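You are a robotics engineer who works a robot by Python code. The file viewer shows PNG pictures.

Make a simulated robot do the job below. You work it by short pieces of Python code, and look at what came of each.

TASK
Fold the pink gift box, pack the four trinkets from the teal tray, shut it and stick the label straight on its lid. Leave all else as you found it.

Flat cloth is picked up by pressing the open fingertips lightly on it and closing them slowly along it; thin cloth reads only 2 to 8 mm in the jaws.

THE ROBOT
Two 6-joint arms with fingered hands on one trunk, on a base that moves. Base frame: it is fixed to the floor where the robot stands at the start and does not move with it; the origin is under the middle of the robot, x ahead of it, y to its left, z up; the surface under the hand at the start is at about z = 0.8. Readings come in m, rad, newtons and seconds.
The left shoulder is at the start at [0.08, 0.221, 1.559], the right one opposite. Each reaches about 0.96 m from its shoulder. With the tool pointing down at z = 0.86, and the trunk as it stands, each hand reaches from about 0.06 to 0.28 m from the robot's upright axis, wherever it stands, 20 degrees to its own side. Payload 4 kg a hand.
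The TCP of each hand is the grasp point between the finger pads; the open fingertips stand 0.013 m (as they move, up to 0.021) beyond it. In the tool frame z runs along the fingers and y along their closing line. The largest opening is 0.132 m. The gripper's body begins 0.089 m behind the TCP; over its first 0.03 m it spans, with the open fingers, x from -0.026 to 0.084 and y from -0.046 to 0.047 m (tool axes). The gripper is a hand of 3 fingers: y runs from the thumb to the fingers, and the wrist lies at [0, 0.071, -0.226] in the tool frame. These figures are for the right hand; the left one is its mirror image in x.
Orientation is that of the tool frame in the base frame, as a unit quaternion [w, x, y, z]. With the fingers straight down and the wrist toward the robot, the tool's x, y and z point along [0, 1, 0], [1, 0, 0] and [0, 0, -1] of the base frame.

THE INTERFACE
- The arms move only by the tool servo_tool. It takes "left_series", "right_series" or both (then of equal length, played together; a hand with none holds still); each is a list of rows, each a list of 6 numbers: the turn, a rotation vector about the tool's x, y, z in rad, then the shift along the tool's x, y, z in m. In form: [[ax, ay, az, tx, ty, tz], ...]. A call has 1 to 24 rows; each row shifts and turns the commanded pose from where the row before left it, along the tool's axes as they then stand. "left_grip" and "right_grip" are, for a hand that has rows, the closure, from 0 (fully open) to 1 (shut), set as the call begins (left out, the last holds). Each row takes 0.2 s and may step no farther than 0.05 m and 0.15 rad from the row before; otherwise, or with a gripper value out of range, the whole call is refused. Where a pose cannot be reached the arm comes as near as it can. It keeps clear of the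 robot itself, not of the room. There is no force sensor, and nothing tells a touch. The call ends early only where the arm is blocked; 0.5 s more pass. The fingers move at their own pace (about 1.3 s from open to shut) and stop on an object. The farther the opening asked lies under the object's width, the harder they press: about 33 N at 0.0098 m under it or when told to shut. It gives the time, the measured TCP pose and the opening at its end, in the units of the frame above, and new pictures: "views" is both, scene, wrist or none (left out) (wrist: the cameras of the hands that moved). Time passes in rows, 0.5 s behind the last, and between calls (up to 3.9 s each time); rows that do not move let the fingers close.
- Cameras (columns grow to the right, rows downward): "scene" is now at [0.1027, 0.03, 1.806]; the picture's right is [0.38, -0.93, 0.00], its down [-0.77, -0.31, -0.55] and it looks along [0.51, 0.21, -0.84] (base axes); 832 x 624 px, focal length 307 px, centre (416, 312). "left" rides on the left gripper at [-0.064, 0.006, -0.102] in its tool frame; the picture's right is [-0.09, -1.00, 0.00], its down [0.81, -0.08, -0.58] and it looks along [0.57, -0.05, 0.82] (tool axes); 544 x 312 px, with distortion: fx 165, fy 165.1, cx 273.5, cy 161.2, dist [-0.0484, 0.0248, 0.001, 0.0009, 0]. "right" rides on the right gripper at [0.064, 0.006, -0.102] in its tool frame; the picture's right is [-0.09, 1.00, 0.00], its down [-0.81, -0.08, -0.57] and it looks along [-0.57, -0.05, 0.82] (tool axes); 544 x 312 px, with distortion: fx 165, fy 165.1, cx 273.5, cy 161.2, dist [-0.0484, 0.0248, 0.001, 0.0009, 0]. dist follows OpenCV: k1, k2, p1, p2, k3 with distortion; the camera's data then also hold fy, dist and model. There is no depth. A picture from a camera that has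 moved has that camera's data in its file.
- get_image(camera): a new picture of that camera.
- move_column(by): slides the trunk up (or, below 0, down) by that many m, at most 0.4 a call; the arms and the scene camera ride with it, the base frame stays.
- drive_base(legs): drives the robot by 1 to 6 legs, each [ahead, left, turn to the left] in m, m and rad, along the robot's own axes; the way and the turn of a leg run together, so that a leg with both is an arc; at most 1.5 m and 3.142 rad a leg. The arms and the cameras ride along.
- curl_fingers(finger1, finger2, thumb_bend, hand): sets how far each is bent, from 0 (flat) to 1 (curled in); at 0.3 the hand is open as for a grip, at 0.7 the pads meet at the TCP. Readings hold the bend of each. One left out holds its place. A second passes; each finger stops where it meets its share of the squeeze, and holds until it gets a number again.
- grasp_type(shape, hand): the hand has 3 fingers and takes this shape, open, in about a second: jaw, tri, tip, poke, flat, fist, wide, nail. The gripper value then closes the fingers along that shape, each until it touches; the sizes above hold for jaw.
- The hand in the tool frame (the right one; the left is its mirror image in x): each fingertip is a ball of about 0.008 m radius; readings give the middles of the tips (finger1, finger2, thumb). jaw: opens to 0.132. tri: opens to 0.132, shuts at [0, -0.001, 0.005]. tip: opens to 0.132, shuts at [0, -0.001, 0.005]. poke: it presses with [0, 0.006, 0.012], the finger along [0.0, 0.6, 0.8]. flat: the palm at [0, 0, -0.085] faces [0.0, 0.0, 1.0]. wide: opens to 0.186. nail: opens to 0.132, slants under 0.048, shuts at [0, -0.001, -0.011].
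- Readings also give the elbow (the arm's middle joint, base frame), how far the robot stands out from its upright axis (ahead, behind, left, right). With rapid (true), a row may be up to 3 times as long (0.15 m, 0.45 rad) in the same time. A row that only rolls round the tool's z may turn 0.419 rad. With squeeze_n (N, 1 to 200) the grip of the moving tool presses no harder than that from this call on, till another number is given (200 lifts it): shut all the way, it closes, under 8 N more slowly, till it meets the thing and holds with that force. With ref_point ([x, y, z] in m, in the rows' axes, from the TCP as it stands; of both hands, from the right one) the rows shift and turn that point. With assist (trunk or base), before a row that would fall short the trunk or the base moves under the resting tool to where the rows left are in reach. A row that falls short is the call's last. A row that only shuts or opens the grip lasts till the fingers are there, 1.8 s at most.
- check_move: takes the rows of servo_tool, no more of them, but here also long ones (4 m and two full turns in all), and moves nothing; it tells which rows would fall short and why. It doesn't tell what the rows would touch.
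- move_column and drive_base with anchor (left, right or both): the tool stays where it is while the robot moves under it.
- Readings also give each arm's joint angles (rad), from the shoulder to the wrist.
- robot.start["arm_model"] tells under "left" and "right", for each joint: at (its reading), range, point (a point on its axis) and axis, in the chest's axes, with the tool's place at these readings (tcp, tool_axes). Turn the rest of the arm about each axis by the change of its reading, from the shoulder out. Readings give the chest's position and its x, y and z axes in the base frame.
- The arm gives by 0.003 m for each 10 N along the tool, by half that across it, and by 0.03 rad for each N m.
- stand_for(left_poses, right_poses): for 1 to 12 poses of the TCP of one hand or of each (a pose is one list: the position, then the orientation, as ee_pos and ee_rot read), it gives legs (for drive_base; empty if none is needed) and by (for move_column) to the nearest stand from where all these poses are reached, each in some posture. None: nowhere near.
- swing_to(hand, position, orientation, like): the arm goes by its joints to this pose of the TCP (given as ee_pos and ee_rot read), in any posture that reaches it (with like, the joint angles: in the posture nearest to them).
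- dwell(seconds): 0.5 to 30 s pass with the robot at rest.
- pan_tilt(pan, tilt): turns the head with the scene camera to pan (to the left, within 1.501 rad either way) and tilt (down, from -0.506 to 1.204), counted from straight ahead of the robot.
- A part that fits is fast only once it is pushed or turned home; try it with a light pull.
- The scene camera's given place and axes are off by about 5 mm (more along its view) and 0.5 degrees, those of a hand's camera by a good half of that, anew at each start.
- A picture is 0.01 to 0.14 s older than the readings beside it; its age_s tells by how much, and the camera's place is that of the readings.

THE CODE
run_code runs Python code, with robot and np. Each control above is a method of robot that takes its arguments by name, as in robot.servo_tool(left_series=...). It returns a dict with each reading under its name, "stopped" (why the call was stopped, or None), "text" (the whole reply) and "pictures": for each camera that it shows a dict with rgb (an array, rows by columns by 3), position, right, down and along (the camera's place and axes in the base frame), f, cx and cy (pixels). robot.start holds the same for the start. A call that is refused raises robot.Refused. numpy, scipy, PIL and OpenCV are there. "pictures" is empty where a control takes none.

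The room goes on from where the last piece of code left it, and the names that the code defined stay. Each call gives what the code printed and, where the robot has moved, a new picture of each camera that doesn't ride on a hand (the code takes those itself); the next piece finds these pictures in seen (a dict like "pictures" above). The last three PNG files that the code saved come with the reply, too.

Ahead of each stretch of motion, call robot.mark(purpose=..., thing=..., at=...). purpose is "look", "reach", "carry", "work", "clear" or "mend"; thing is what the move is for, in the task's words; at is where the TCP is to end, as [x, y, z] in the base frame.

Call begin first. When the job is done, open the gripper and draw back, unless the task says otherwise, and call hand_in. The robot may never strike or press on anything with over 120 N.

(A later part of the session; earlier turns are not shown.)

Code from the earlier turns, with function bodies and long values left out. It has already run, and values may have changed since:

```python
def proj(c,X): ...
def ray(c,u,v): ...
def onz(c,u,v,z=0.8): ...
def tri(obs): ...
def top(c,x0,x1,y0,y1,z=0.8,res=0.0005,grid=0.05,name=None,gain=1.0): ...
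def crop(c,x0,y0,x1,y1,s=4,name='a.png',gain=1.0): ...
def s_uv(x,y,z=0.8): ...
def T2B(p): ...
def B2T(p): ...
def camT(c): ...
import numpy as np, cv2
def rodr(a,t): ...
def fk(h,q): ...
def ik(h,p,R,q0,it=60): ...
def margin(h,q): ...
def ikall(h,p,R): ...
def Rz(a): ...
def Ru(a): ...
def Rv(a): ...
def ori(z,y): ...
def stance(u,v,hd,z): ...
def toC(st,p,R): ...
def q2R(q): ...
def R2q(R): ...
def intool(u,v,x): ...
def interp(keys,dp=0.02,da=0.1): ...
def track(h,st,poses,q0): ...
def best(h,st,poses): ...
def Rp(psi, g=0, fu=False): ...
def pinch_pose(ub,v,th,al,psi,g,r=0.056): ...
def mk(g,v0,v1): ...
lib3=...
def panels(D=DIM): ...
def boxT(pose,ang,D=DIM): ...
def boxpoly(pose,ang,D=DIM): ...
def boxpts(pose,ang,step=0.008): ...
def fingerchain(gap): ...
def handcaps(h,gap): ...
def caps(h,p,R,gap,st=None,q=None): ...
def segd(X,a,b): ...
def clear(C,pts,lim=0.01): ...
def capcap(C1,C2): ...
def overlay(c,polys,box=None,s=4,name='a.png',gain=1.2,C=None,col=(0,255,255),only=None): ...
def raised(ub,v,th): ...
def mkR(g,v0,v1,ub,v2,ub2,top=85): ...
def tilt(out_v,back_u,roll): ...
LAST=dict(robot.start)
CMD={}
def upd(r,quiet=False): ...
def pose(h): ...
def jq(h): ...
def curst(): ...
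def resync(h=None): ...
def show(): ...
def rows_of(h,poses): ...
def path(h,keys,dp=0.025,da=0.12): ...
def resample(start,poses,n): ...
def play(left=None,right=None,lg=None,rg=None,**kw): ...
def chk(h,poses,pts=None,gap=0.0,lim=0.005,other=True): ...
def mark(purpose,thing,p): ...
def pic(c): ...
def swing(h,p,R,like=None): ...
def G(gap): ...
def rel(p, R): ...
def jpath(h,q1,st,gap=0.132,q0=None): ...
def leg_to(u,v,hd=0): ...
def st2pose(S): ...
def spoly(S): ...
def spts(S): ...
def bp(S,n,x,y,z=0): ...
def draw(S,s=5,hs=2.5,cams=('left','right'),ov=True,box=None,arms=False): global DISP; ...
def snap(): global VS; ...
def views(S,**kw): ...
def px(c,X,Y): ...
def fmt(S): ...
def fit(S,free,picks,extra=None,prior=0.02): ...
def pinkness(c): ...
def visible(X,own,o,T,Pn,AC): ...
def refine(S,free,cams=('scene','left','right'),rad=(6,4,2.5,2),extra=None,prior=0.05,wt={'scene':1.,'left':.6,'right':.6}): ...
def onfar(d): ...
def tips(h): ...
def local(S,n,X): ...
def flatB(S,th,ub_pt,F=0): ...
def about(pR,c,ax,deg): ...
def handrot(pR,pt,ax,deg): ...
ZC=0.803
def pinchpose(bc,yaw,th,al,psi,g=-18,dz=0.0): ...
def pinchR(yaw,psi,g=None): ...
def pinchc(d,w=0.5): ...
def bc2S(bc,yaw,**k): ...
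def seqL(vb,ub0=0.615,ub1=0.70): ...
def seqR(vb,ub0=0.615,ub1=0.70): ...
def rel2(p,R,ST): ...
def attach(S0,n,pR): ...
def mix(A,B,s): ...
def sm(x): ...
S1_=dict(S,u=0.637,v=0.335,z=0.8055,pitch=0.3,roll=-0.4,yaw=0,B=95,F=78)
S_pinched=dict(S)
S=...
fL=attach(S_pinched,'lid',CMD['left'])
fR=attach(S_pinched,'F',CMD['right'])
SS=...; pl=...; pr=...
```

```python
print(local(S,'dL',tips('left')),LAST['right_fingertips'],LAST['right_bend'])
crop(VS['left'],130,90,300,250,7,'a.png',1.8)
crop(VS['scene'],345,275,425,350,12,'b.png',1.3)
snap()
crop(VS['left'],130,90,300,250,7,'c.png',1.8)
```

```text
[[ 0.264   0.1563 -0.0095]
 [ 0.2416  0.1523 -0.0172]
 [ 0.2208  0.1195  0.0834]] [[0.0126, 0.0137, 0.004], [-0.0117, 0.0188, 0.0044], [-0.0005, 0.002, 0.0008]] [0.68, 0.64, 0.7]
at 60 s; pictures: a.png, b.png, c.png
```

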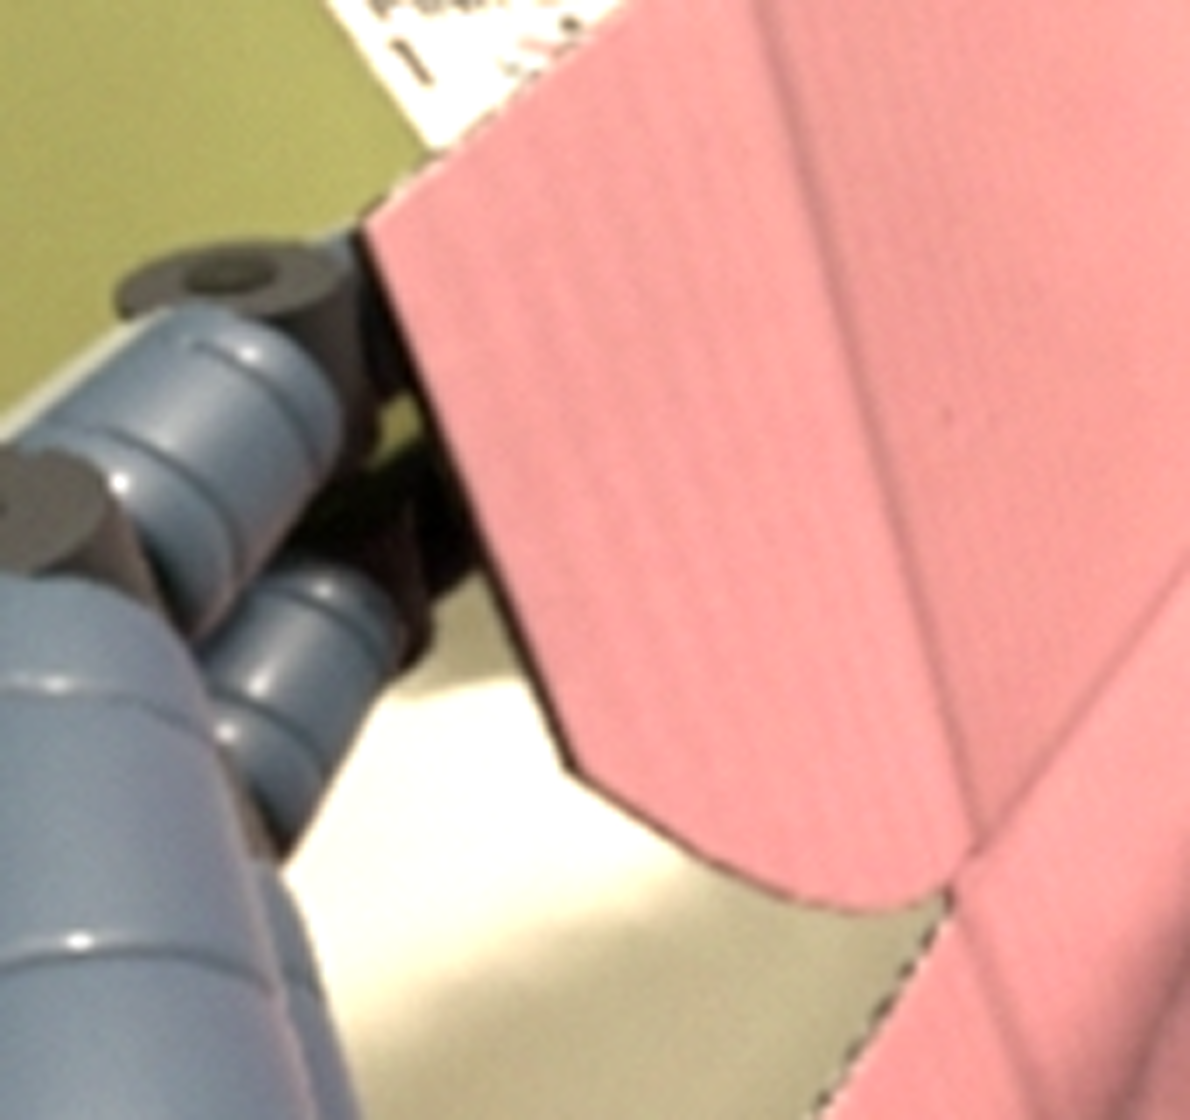

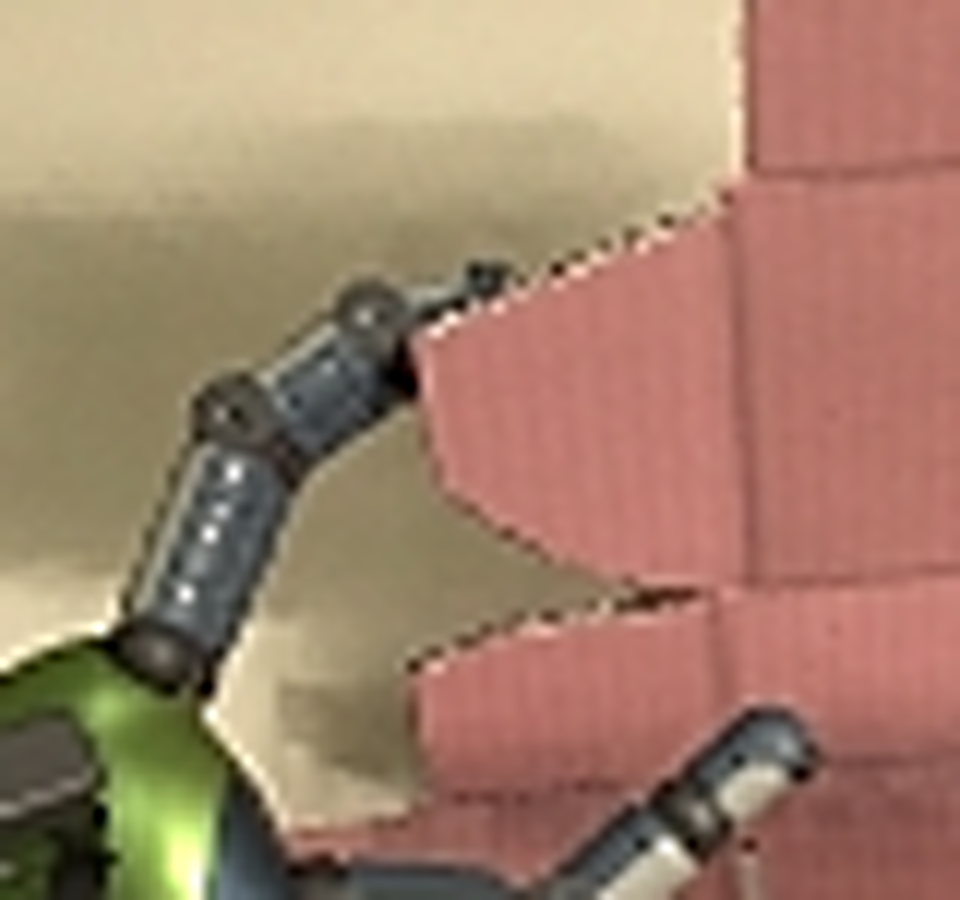

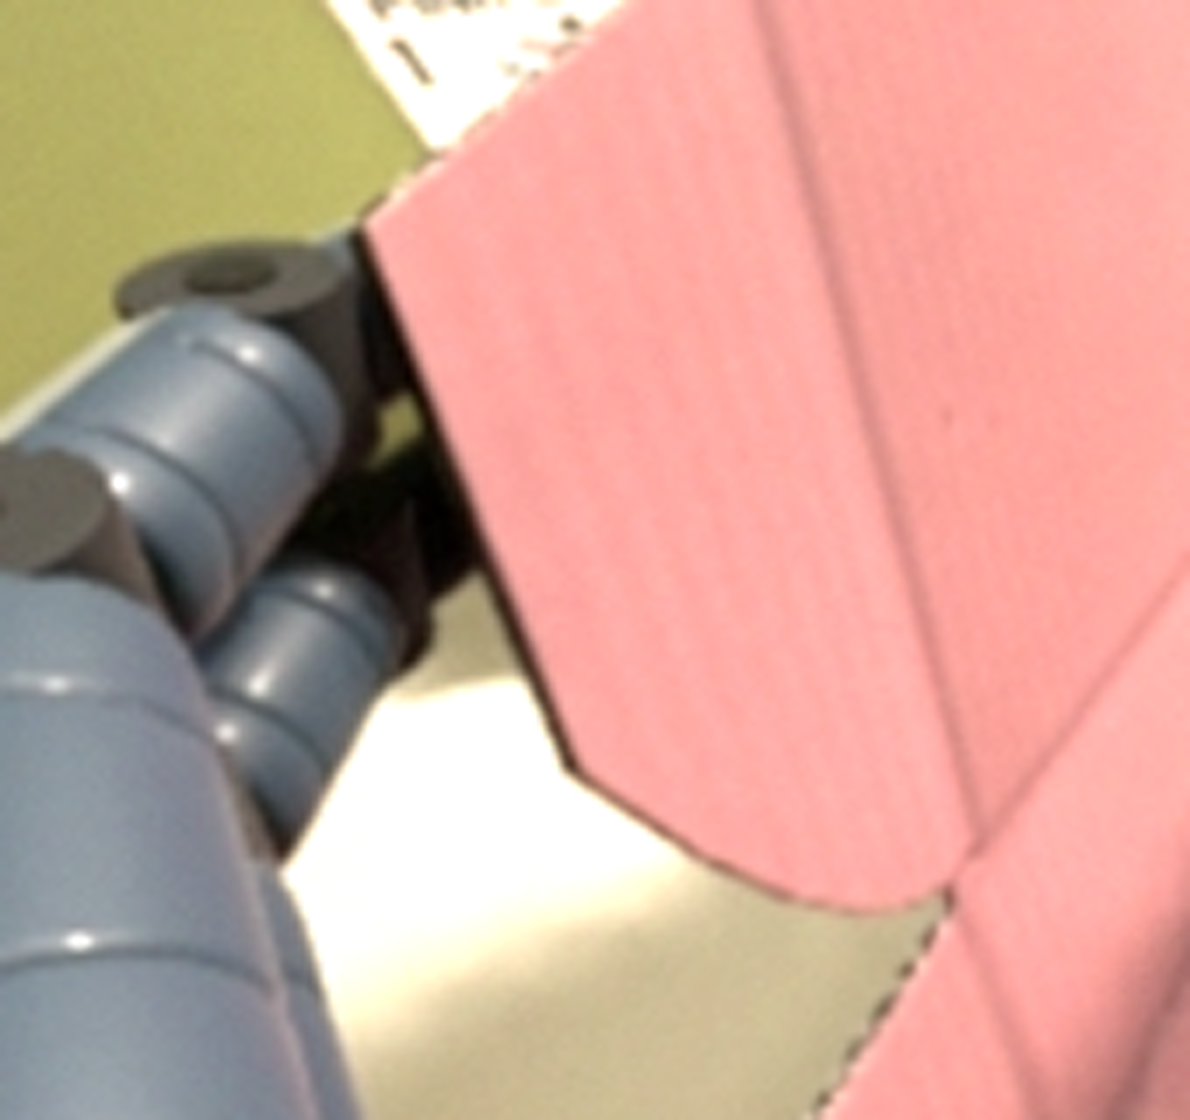

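```python
exec(lib3.split('def boxT')[0].replace("(xb+0.004,s*bl),(xb+0.012,s*(bl+0.02)),(xb+0.033,s*(bl+0.043)),(xb+0.06,s*(bl+0.06)),(xb+0.09,s*(bl+df)),(xl-0.03,s*(bl+df)),(xl-0.004,s*bl)","(xb+0.002,s*bl),(xb+0.008,s*(bl+0.02)),(xb+0.021,s*(bl+0.039)),(xb+0.041,s*(bl+0.055)),(xb+0.066,s*(bl+df)),(xl-0.031,s*(bl+df)),(xl-0.006,s*bl)"))
def boxT(pose,ang):
    if len(pose)==3: R0=Rz(pose[2]);t0=np.array([pose[0],pose[1],ZC])
    else: R0,t0=pose
    Pn=panels();T={'base':(R0,t0)}
    for n,(par,pt,ax,poly) in Pn.items():
        if par is None: continue
        Q=rodr(np.array([ax[0],ax[1],0.]),np.radians(ang.get(n,0)));p=np.array([pt[0],pt[1],0.])
        R,t=T[par];T[n]=(R@Q,R@(p-Q@p)+t)
    return T,Pn
def boxpoly(pose,ang):
    T,Pn=boxT(pose,ang)
    return {n:np.c_[np.array(Pn[n][3]),np.zeros(len(Pn[n][3]))]@T[n][0].T+T[n][1] for n in Pn}
nl=boxT(st2pose(S_pinched),S_pinched)[0]['lid'][0][:,2]
cand=[handrot(CMD['left'],np.array([0,0.002,0.004]),nl,a) for a in(20,-20)]
g2=max(cand,key=lambda x:-x[1][2,2]);print(g2[1][:,2])
fL=attach(S_pinched,'lid',g2);fR=attach(S_pinched,'F',CMD['right'])
Se=dict(S_pinched,F=50,B=129,lid=3,u=S_pinched['u']+0.01,yaw=0)
SS=[mix(S_pinched,Se,{'_':s,'F':sm(s*1.4)}) for s in np.linspace(0,1,11)[1:]]
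p1=path('left',[g2],0.02,0.09);pl=[fL(d) for d in SS];pr=[fR(d) for d in SS]
chk('left',p1+pl,spts(SS[-1]) and (lambda i:{k:v for k,v in spts(SS[max(0,i-len(p1))]).items() if k in('F','eFL','SL','IL')}),lim=0.02)
print(robot.check_move(right_series=rows_of('right',pr))['text']);print(robot.check_move(left_series=rows_of('left',p1+pl))['text'])
```

```text
[ 0.586  -0.8067 -0.0767]
chk left 14 rows; margin [1.67 0.89 0.72 1.38 0.17 2.04] ikerr 0.0000 step 0.08
   other arm (np.float64(0.168), 'th2', 'body', 8) lowest (np.float64(0.8562), 'palm', 13) max v 0.774
every row is in reach
right fingertips at the last pose, as now bent (base frame): [[0.582, 0.137, 0.837], [0.584, 0.162, 0.839], [0.594, 0.145, 0.845]]
every row is in reach
left fingertips at the last pose, as now bent (base frame): [[0.725, 0.333, 0.969], [0.744, 0.335, 0.954], [0.673, 0.298, 0.881]]
at 60 s; pictures: scene
```

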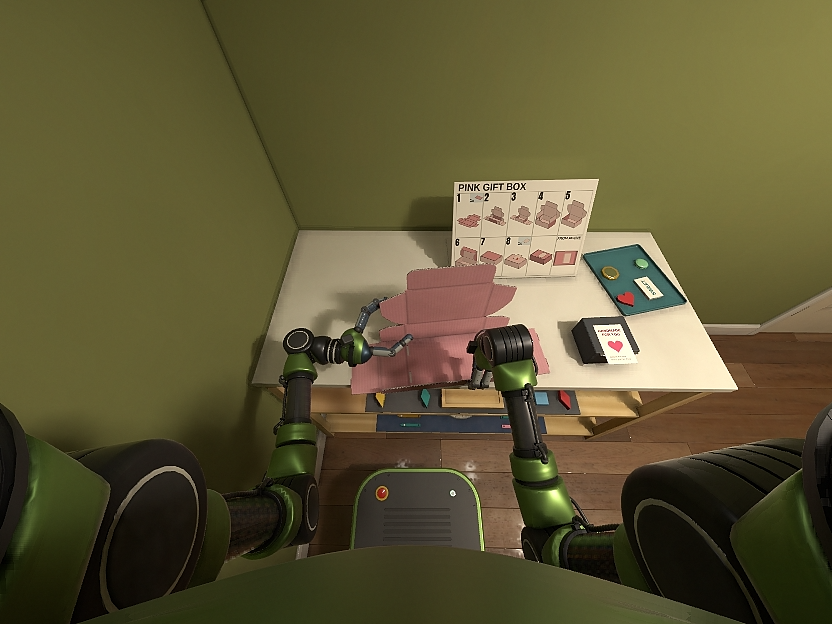

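```python
mark('work','pink gift box back wall',pl[-1][0])
play(left=p1+[g2,g2],lg=1.0,squeeze_n=25)
play(left=pl,right=pr)
print(LAST['left_fingertips'],LAST['right_fingertips'])
S=dict(Se);views(S,s=5)
```

```text
left p [0.662  0.484  0.9638] err mm [-1.8 -1.2 -0.3] deg [-0.1  0.1  0.1] gap 0.0615 q [ 0.15 -0.12  1.85  1.26 -1.8  -0.2 ]
right p [0.5595 0.2838 0.8515] err mm [-0.1 -0.9 -1.6] deg [-0.1  0.   0.1] gap 0.0056 q [-0.17 -0.22  2.17 -0.03 -1.45 -2.86]
left p [0.6001 0.4829 0.9228] err mm [-2.6 -1.3  1.6] deg [-0.1 -0.2  0. ] gap 0.0134 q [ 0.19 -0.27  1.75  1.24 -1.62 -0.96]
right p [0.5386 0.2854 0.8469] err mm [-3.3 -2.  -1. ] deg [ 0.2 -0.3 -0. ] gap 0.0052 q [-0.34 -0.61  2.28 -0.4  -0.7  -2.48]
[[-0.012, 0.0316, 0.0048], [0.0121, 0.0245, 0.0044], [0.0003, 0.0141, -0.0042]] [[0.0126, 0.0137, 0.004], [-0.0117, 0.0188, 0.0044], [-0.0005, 0.0001, 0.0008]]
at 64 s; pictures: scene, a.png, b.png
```

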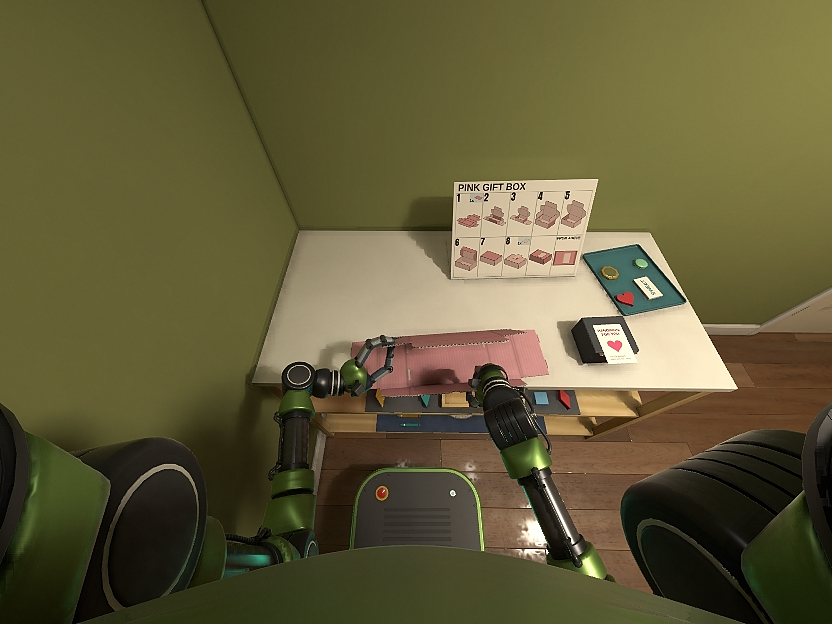

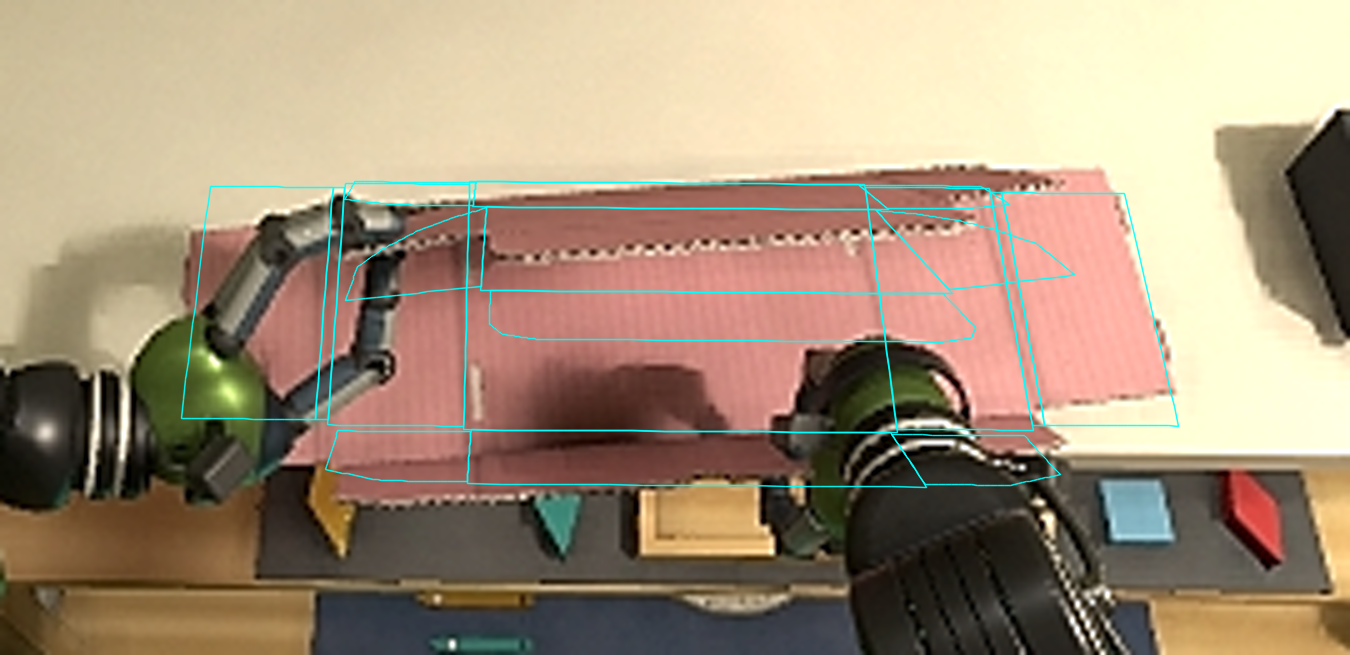

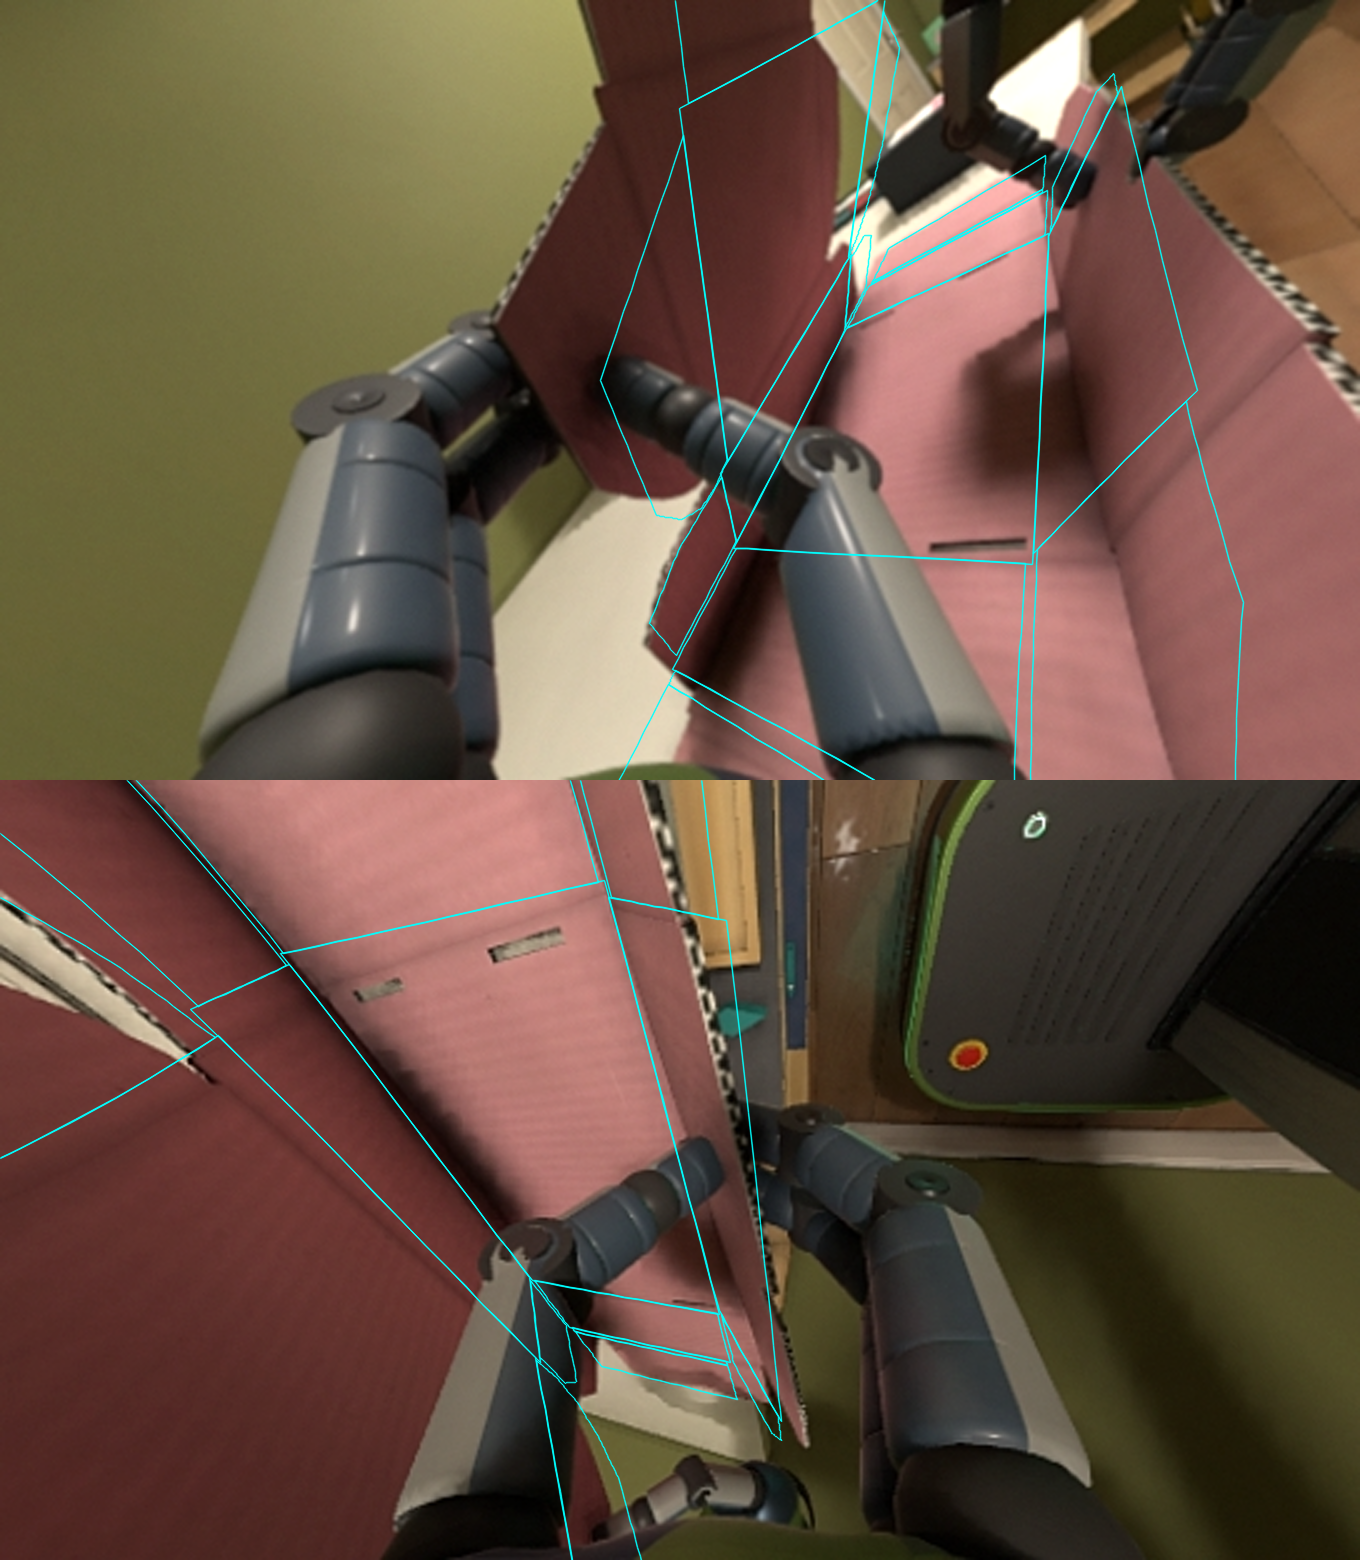

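```python
S.update(B=115,yaw=5,F=52,lid=3,dL=10)
S=fit(S,['u','v','z','yaw','pitch','F','B','lid','dL','T'],[('scene','lid',2,483,234),('scene','T',('e',4),700,248),('scene','dR',5,1062,184),('scene','IL',2,191,231),('scene','IR',2,1102,169),('scene','IR',3,1174,393),('scene','F',('e',2),600,493),('scene','dL',5,343,258),
('left','lid',2,596,89),('left','dL',5,497,321),('left','eBL',2,645,640),('left','eBL',1,692,688),('left','F',2,1315,333),('left','base',3,1115,550),('right','F',3,683,922),('right','B',3,185,1052),('right','lid',0,212,1081),('right','base',1,322,998)],extra=lambda d:pinchc(d,0.3),prior=0.05)
draw(S,s=5)
print(local(S,'F',tips('right')),local(S,'dL',tips('left')))
```

```text
fit rms 1.82 {'u': 0.6318, 'v': 0.346, 'z': 0.8027, 'yaw': 4.4, 'pitch': 0.9, 'roll': 0.3, 'F': 54.3, 'B': 119.3, 'lid': 4.4, 'dL': 11.2, 'SL': 0.4, 'T': 1.3}
   res [-2.   1.2  0.   0.1  2.6 -1.2  0.6 -0.8  2.1 -0.5  2.5 -0.6 -1.9  2.3 -3.  -0.3 -0.1  0.8  0.4  3.  -0.1  2.8 -0.1 -0.6 -0.7  6.6 -0.1 -1.3 -0.4  0.9 -0.2
 -1.5 -3.5 -5.6  0.1  0.2  0.4]
[[-0.1237 -0.0626 -0.0082]
 [-0.1261 -0.0379 -0.0084]
 [-0.1237 -0.0525  0.008 ]] [[ 0.2548  0.1457 -0.0088]
 [ 0.2298  0.1483 -0.0102]
 [ 0.2376  0.1515  0.0057]]
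at 64 s; pictures: a.png, b.png
```

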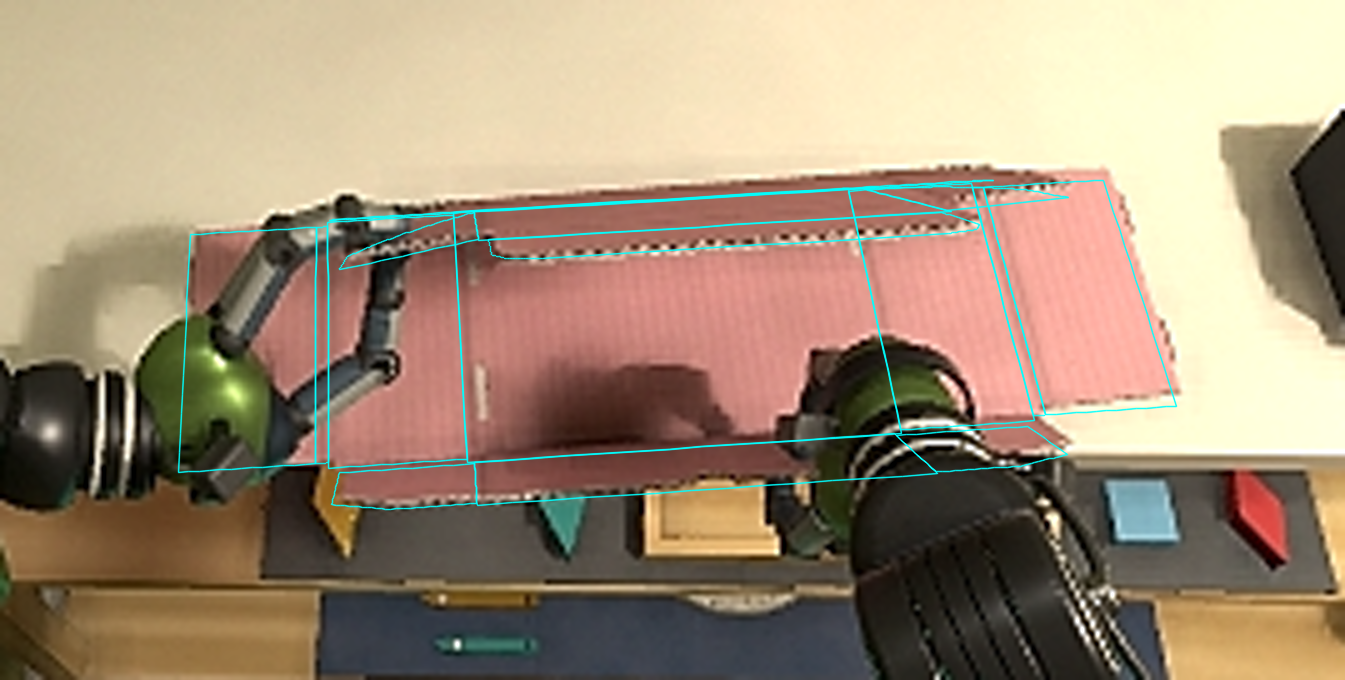

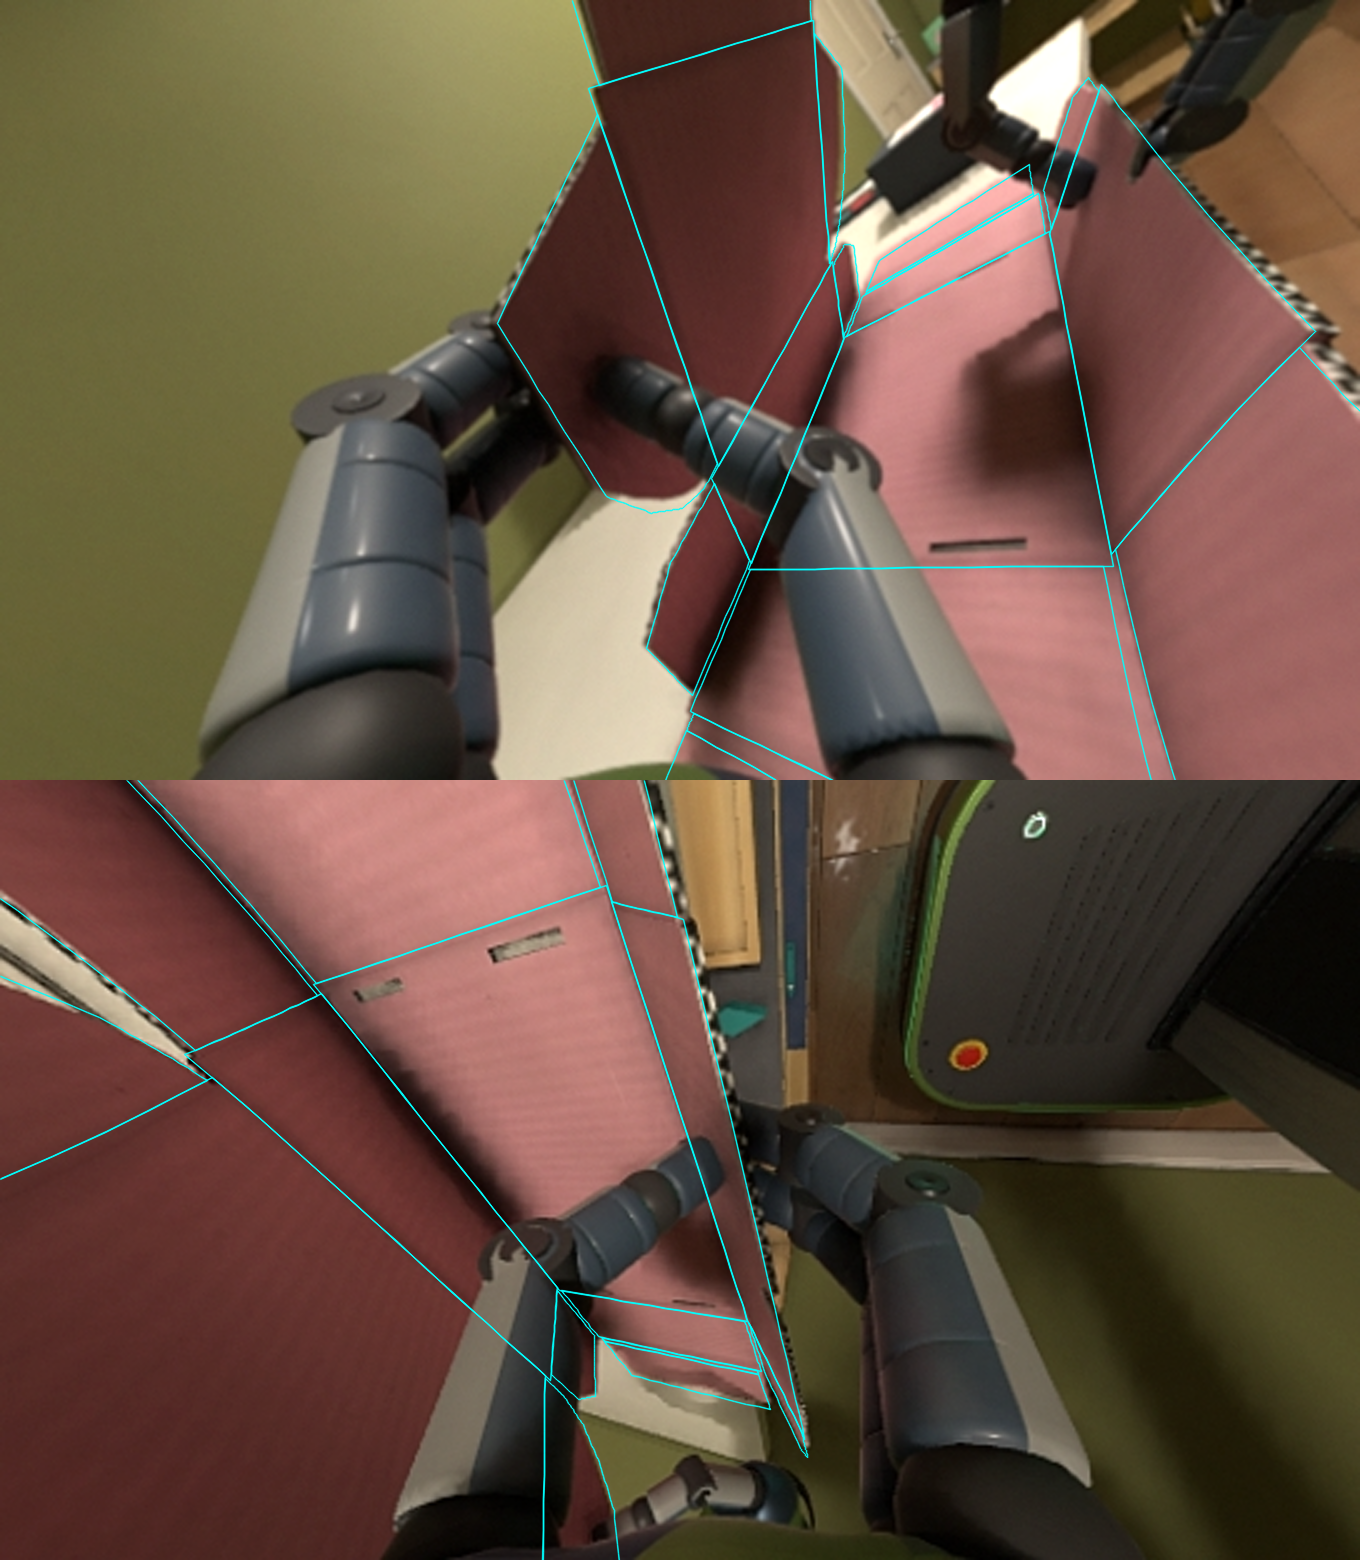

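```python
S_over=dict(S);fL=attach(S,'lid',CMD['left'])
pl=[fL(dict(S,B=b)) for b in np.linspace(S['B'],S['B']-36,12)[1:]];chk('left',pl,gap=0.09)
mark('clear','pink gift box lid flap',pl[-1][0])
play(left=pl,lg=G(0.09),squeeze_n=200)
S=dict(S,B=78,dL=6);views(S,s=4)
```

```text
chk left 11 rows; margin [1.68 0.91 0.8  1.55 0.15 2.12] ikerr 0.0000 step 0.08
   other arm (np.float64(0.153), 'th2', 'f22', 0) lowest (np.float64(0.865), 'palm', 0) max v 0.775
left p [0.6882 0.489  0.9546] err mm [-2.5 -1.7 -0.2] deg [-0.  -0.  -0.3] gap 0.0945 q [ 0.16 -0.01  1.71  1.31 -1.85 -0.13]
right p [0.5419 0.286  0.8465] err mm [ 0.  -1.3 -1.4] deg [ 0.1 -0.2 -0.1] gap 0.0051 q [-0.34 -0.61  2.28 -0.41 -0.71 -2.48]
at 67 s; pictures: scene, a.png, b.png
```

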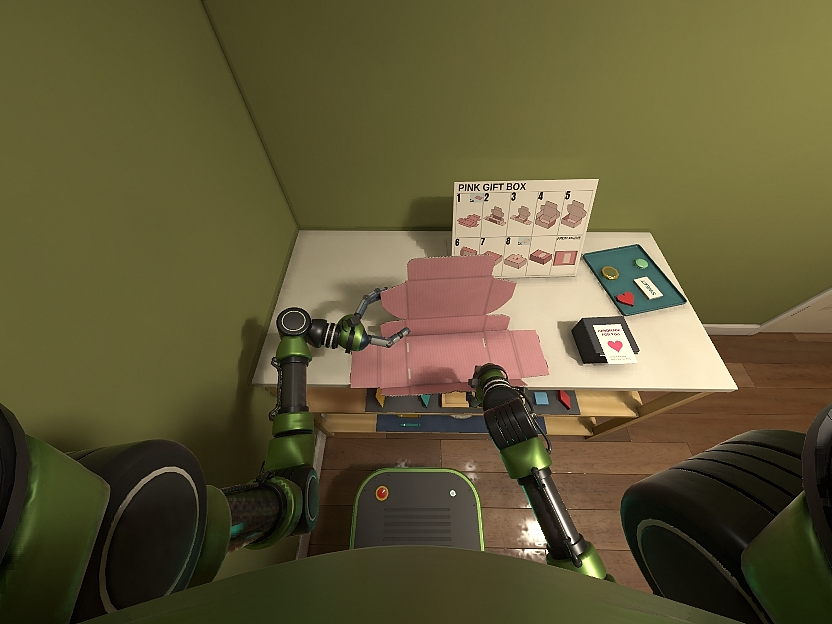

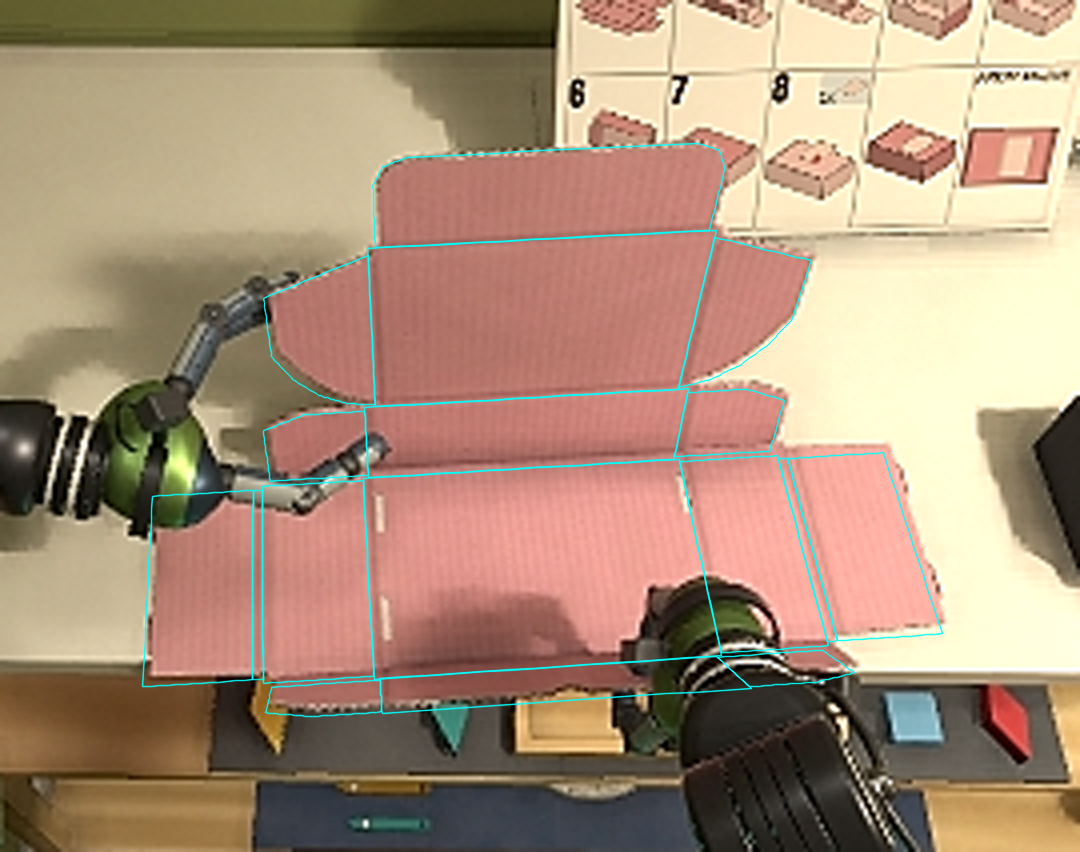

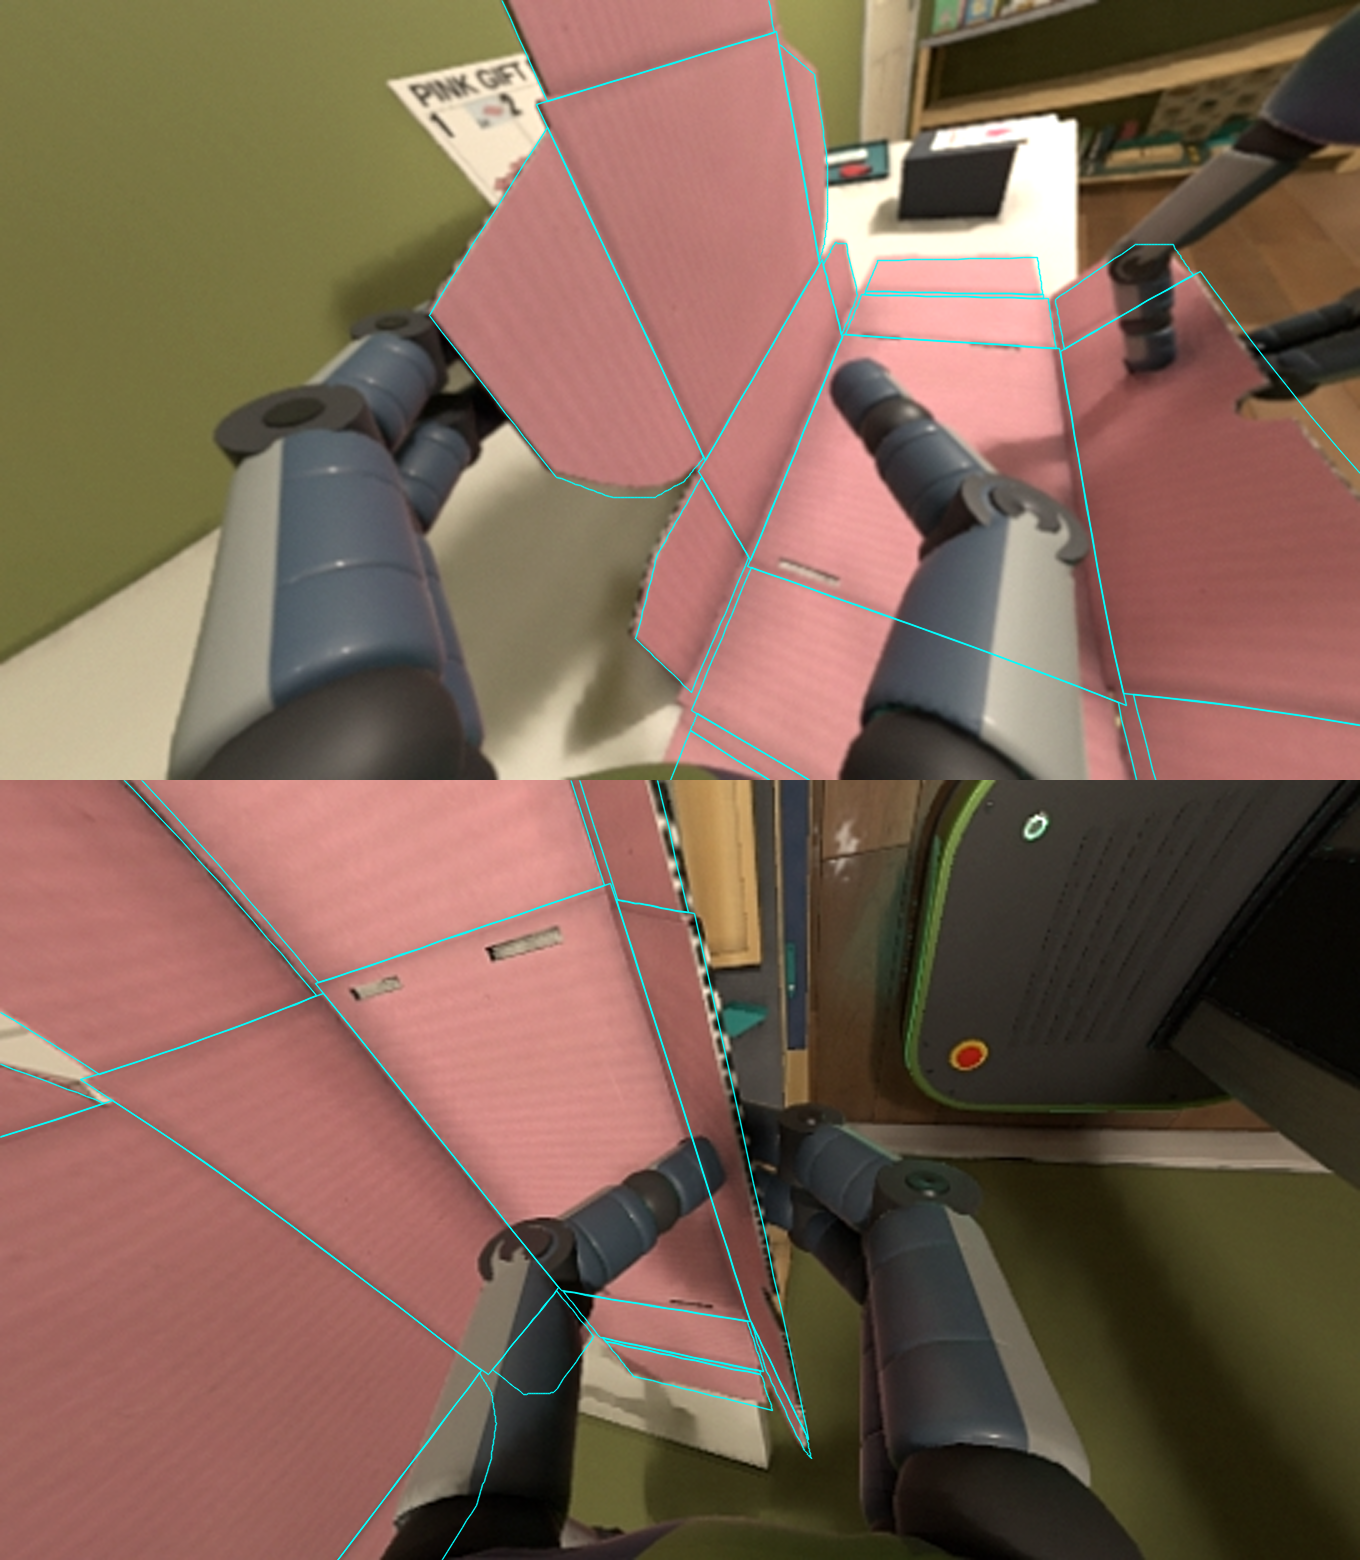

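```python
S=fit(S,['u','v','yaw','F','B','lid','dL'],[('scene','lid',2,372,247),('scene','lid',3,717,231),('scene','dR',5,815,254),('scene','IL',2,153,492),('scene','IL',3,149,678),('scene','IR',2,889,446),('scene','IR',3,942,624),('scene','dL',5,272,297),
('left','lid',2,540,103),('left','dL',5,433,316),('left','eBL',2,639,636),('left','IR',2,878,260),('left','IR',3,1038,257),('right','F',3,686,922),('right','lid',0,108,1102),('right','base',1,318,998)],extra=lambda d:pinchc(d,0.3),prior=0.05)
print(local(S,'dL',tips('left')))
def flappose(S,el,ip,n='lid',x=0.2435,y=0.146,s=1,dz=0.004):
    T,_=boxT(st2pose(S),S);R,t=T[n];e,i=np.radians(el),np.radians(ip)
    Rl=ori(-np.array([np.cos(e)*np.sin(i),s*np.cos(e)*np.cos(i),np.sin(e)]),[0,0,-1])
    return R@(np.array([x,s*y,dz])-Rl@np.array([0,0.001,0.004]))+t,R@Rl
Sg=dict(S,B=86,F=50)
p1=path('left',[flappose(Sg,8,15)],0.01,0.08);print(len(p1))
SS=[dict(Sg,B=b) for b in np.linspace(86,153,14)[1:]]
pl=[flappose(d,8,15) for d in SS]
chk('left',p1+pl,lambda i:{k:v for k,v in spts(SS[max(0,i-len(p1))]).items() if k in('F','eFL','SL','IL')},lim=0.012,other=False)
for ro,ov,y in[(-135,-15,-0.225),(-120,-15,-0.235),(-150,-15,-0.225)]:
    R=tilt(ov,0,ro);hp=bp(S,'base',0.0,y);hp[2]=0.82
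    k1=(CMD['right'][0]-CMD['right'][1][:,2]*0.05,CMD['right'][1]);pr=path('right',[k1,(np.array([0.545,0.18,0.93]),Rz(ro+180)@Rp(80,-10)),(hp+[0,0,0.05],R),(hp,R)],0.03)
    qs=chk('right',pr,{k:v for k,v in spts(dict(S,B=86)).items() if k not in('IR','SR','tR')},gap=0.07,lim=0.005,other=False)
    C=caps('right',hp,R,0.07,curst(),qs[-1]);print(ro,min(clear(C,{k:v for k,v in spts(d).items() if k in('dR','lid','T','eBR','eFR')},0.2)[0] for d in SS))
```

```text
fit rms 1.35 {'u': 0.633, 'v': 0.3461, 'z': 0.8027, 'yaw': 4.1, 'pitch': 0.9, 'roll': 0.3, 'F': 54.8, 'B': 80.3, 'lid': 1.9, 'dL': 6.8, 'SL': 0.4, 'T': 1.3}
   res [-0.9  0.3  0.2  0.  -0.6  2.1 -0.1  0.2 -1.8  1.2 -1.4  1.6 -0.2  2.4 -2.1  0.4 -0.6 -0.7 -0.3 -2.2 -1.3  0.4 -0.2 -0.1 -0.4  0.  -0.1 -0.4  1.  -1.2 -1.7
 -6.1 -0.5  0.2  0.6]
[[ 0.2633  0.1573 -0.0144]
 [ 0.2381  0.1605 -0.0168]
 [ 0.2028  0.121   0.0763]]
7
chk left 20 rows; margin [ 1.63  0.84  0.72  1.45 -0.25  1.78] ikerr 0.0000 step 0.12
   other arm None lowest (np.float64(0.8267), 'palm', 19) max v 0.790
    (18, [(0.008, 'th0', 'eFL'), (0.009, 'th1', 'eFL')])
    (19, [(-0.004, 'th0', 'eFL'), (-0.003, 'th1', 'eFL')])
chk right 17 rows; margin [ 1.36  0.52  0.12  1.95  0.2  -1.25] ikerr 0.0001 step 0.40
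   other arm None lowest (np.float64(0.7894), 'f12', 16) max v 0.327
-135 (np.float64(-0.0), 'th2', 'eBR')
chk right 19 rows; margin [ 1.34  0.52  0.12  1.87  0.02 -1.48] ikerr 0.0001 step 0.39
   other arm None lowest (np.float64(0.7883), 'f12', 18) max v 0.326
-120 (np.float64(0.003), 'th2', 'eBR')
chk right 15 rows; margin [ 1.38  0.52  0.11  2.07  0.38 -1.02] ikerr 0.0001 step 0.43
   other arm None lowest (np.float64(0.7912), 'f12', 14) max v 0.328
-150 (np.float64(0.008), 'th2', 'eBR')
at 67 s; pictures: none, as the robot has not moved
```

```python
V_b=dict(VS)
mark('clear','pink gift box lid flap',CMD['left'][0])
play(left=[CMD['left']],lg=0.0)
views(S,s=4)
```

```text
left p [0.6881 0.4908 0.9557] err mm [-2.7 -0.   0.9] deg [-0.1 -0.1 -0.1] gap 0.1313 q [ 0.16 -0.02  1.71  1.31 -1.85 -0.13]
right p [0.5419 0.286  0.8465] err mm [ 0.  -1.3 -1.4] deg [ 0.1 -0.2 -0.1] gap 0.0051 q [-0.34 -0.61  2.28 -0.41 -0.71 -2.48]
at 69 s; pictures: scene, a.png, b.png
```

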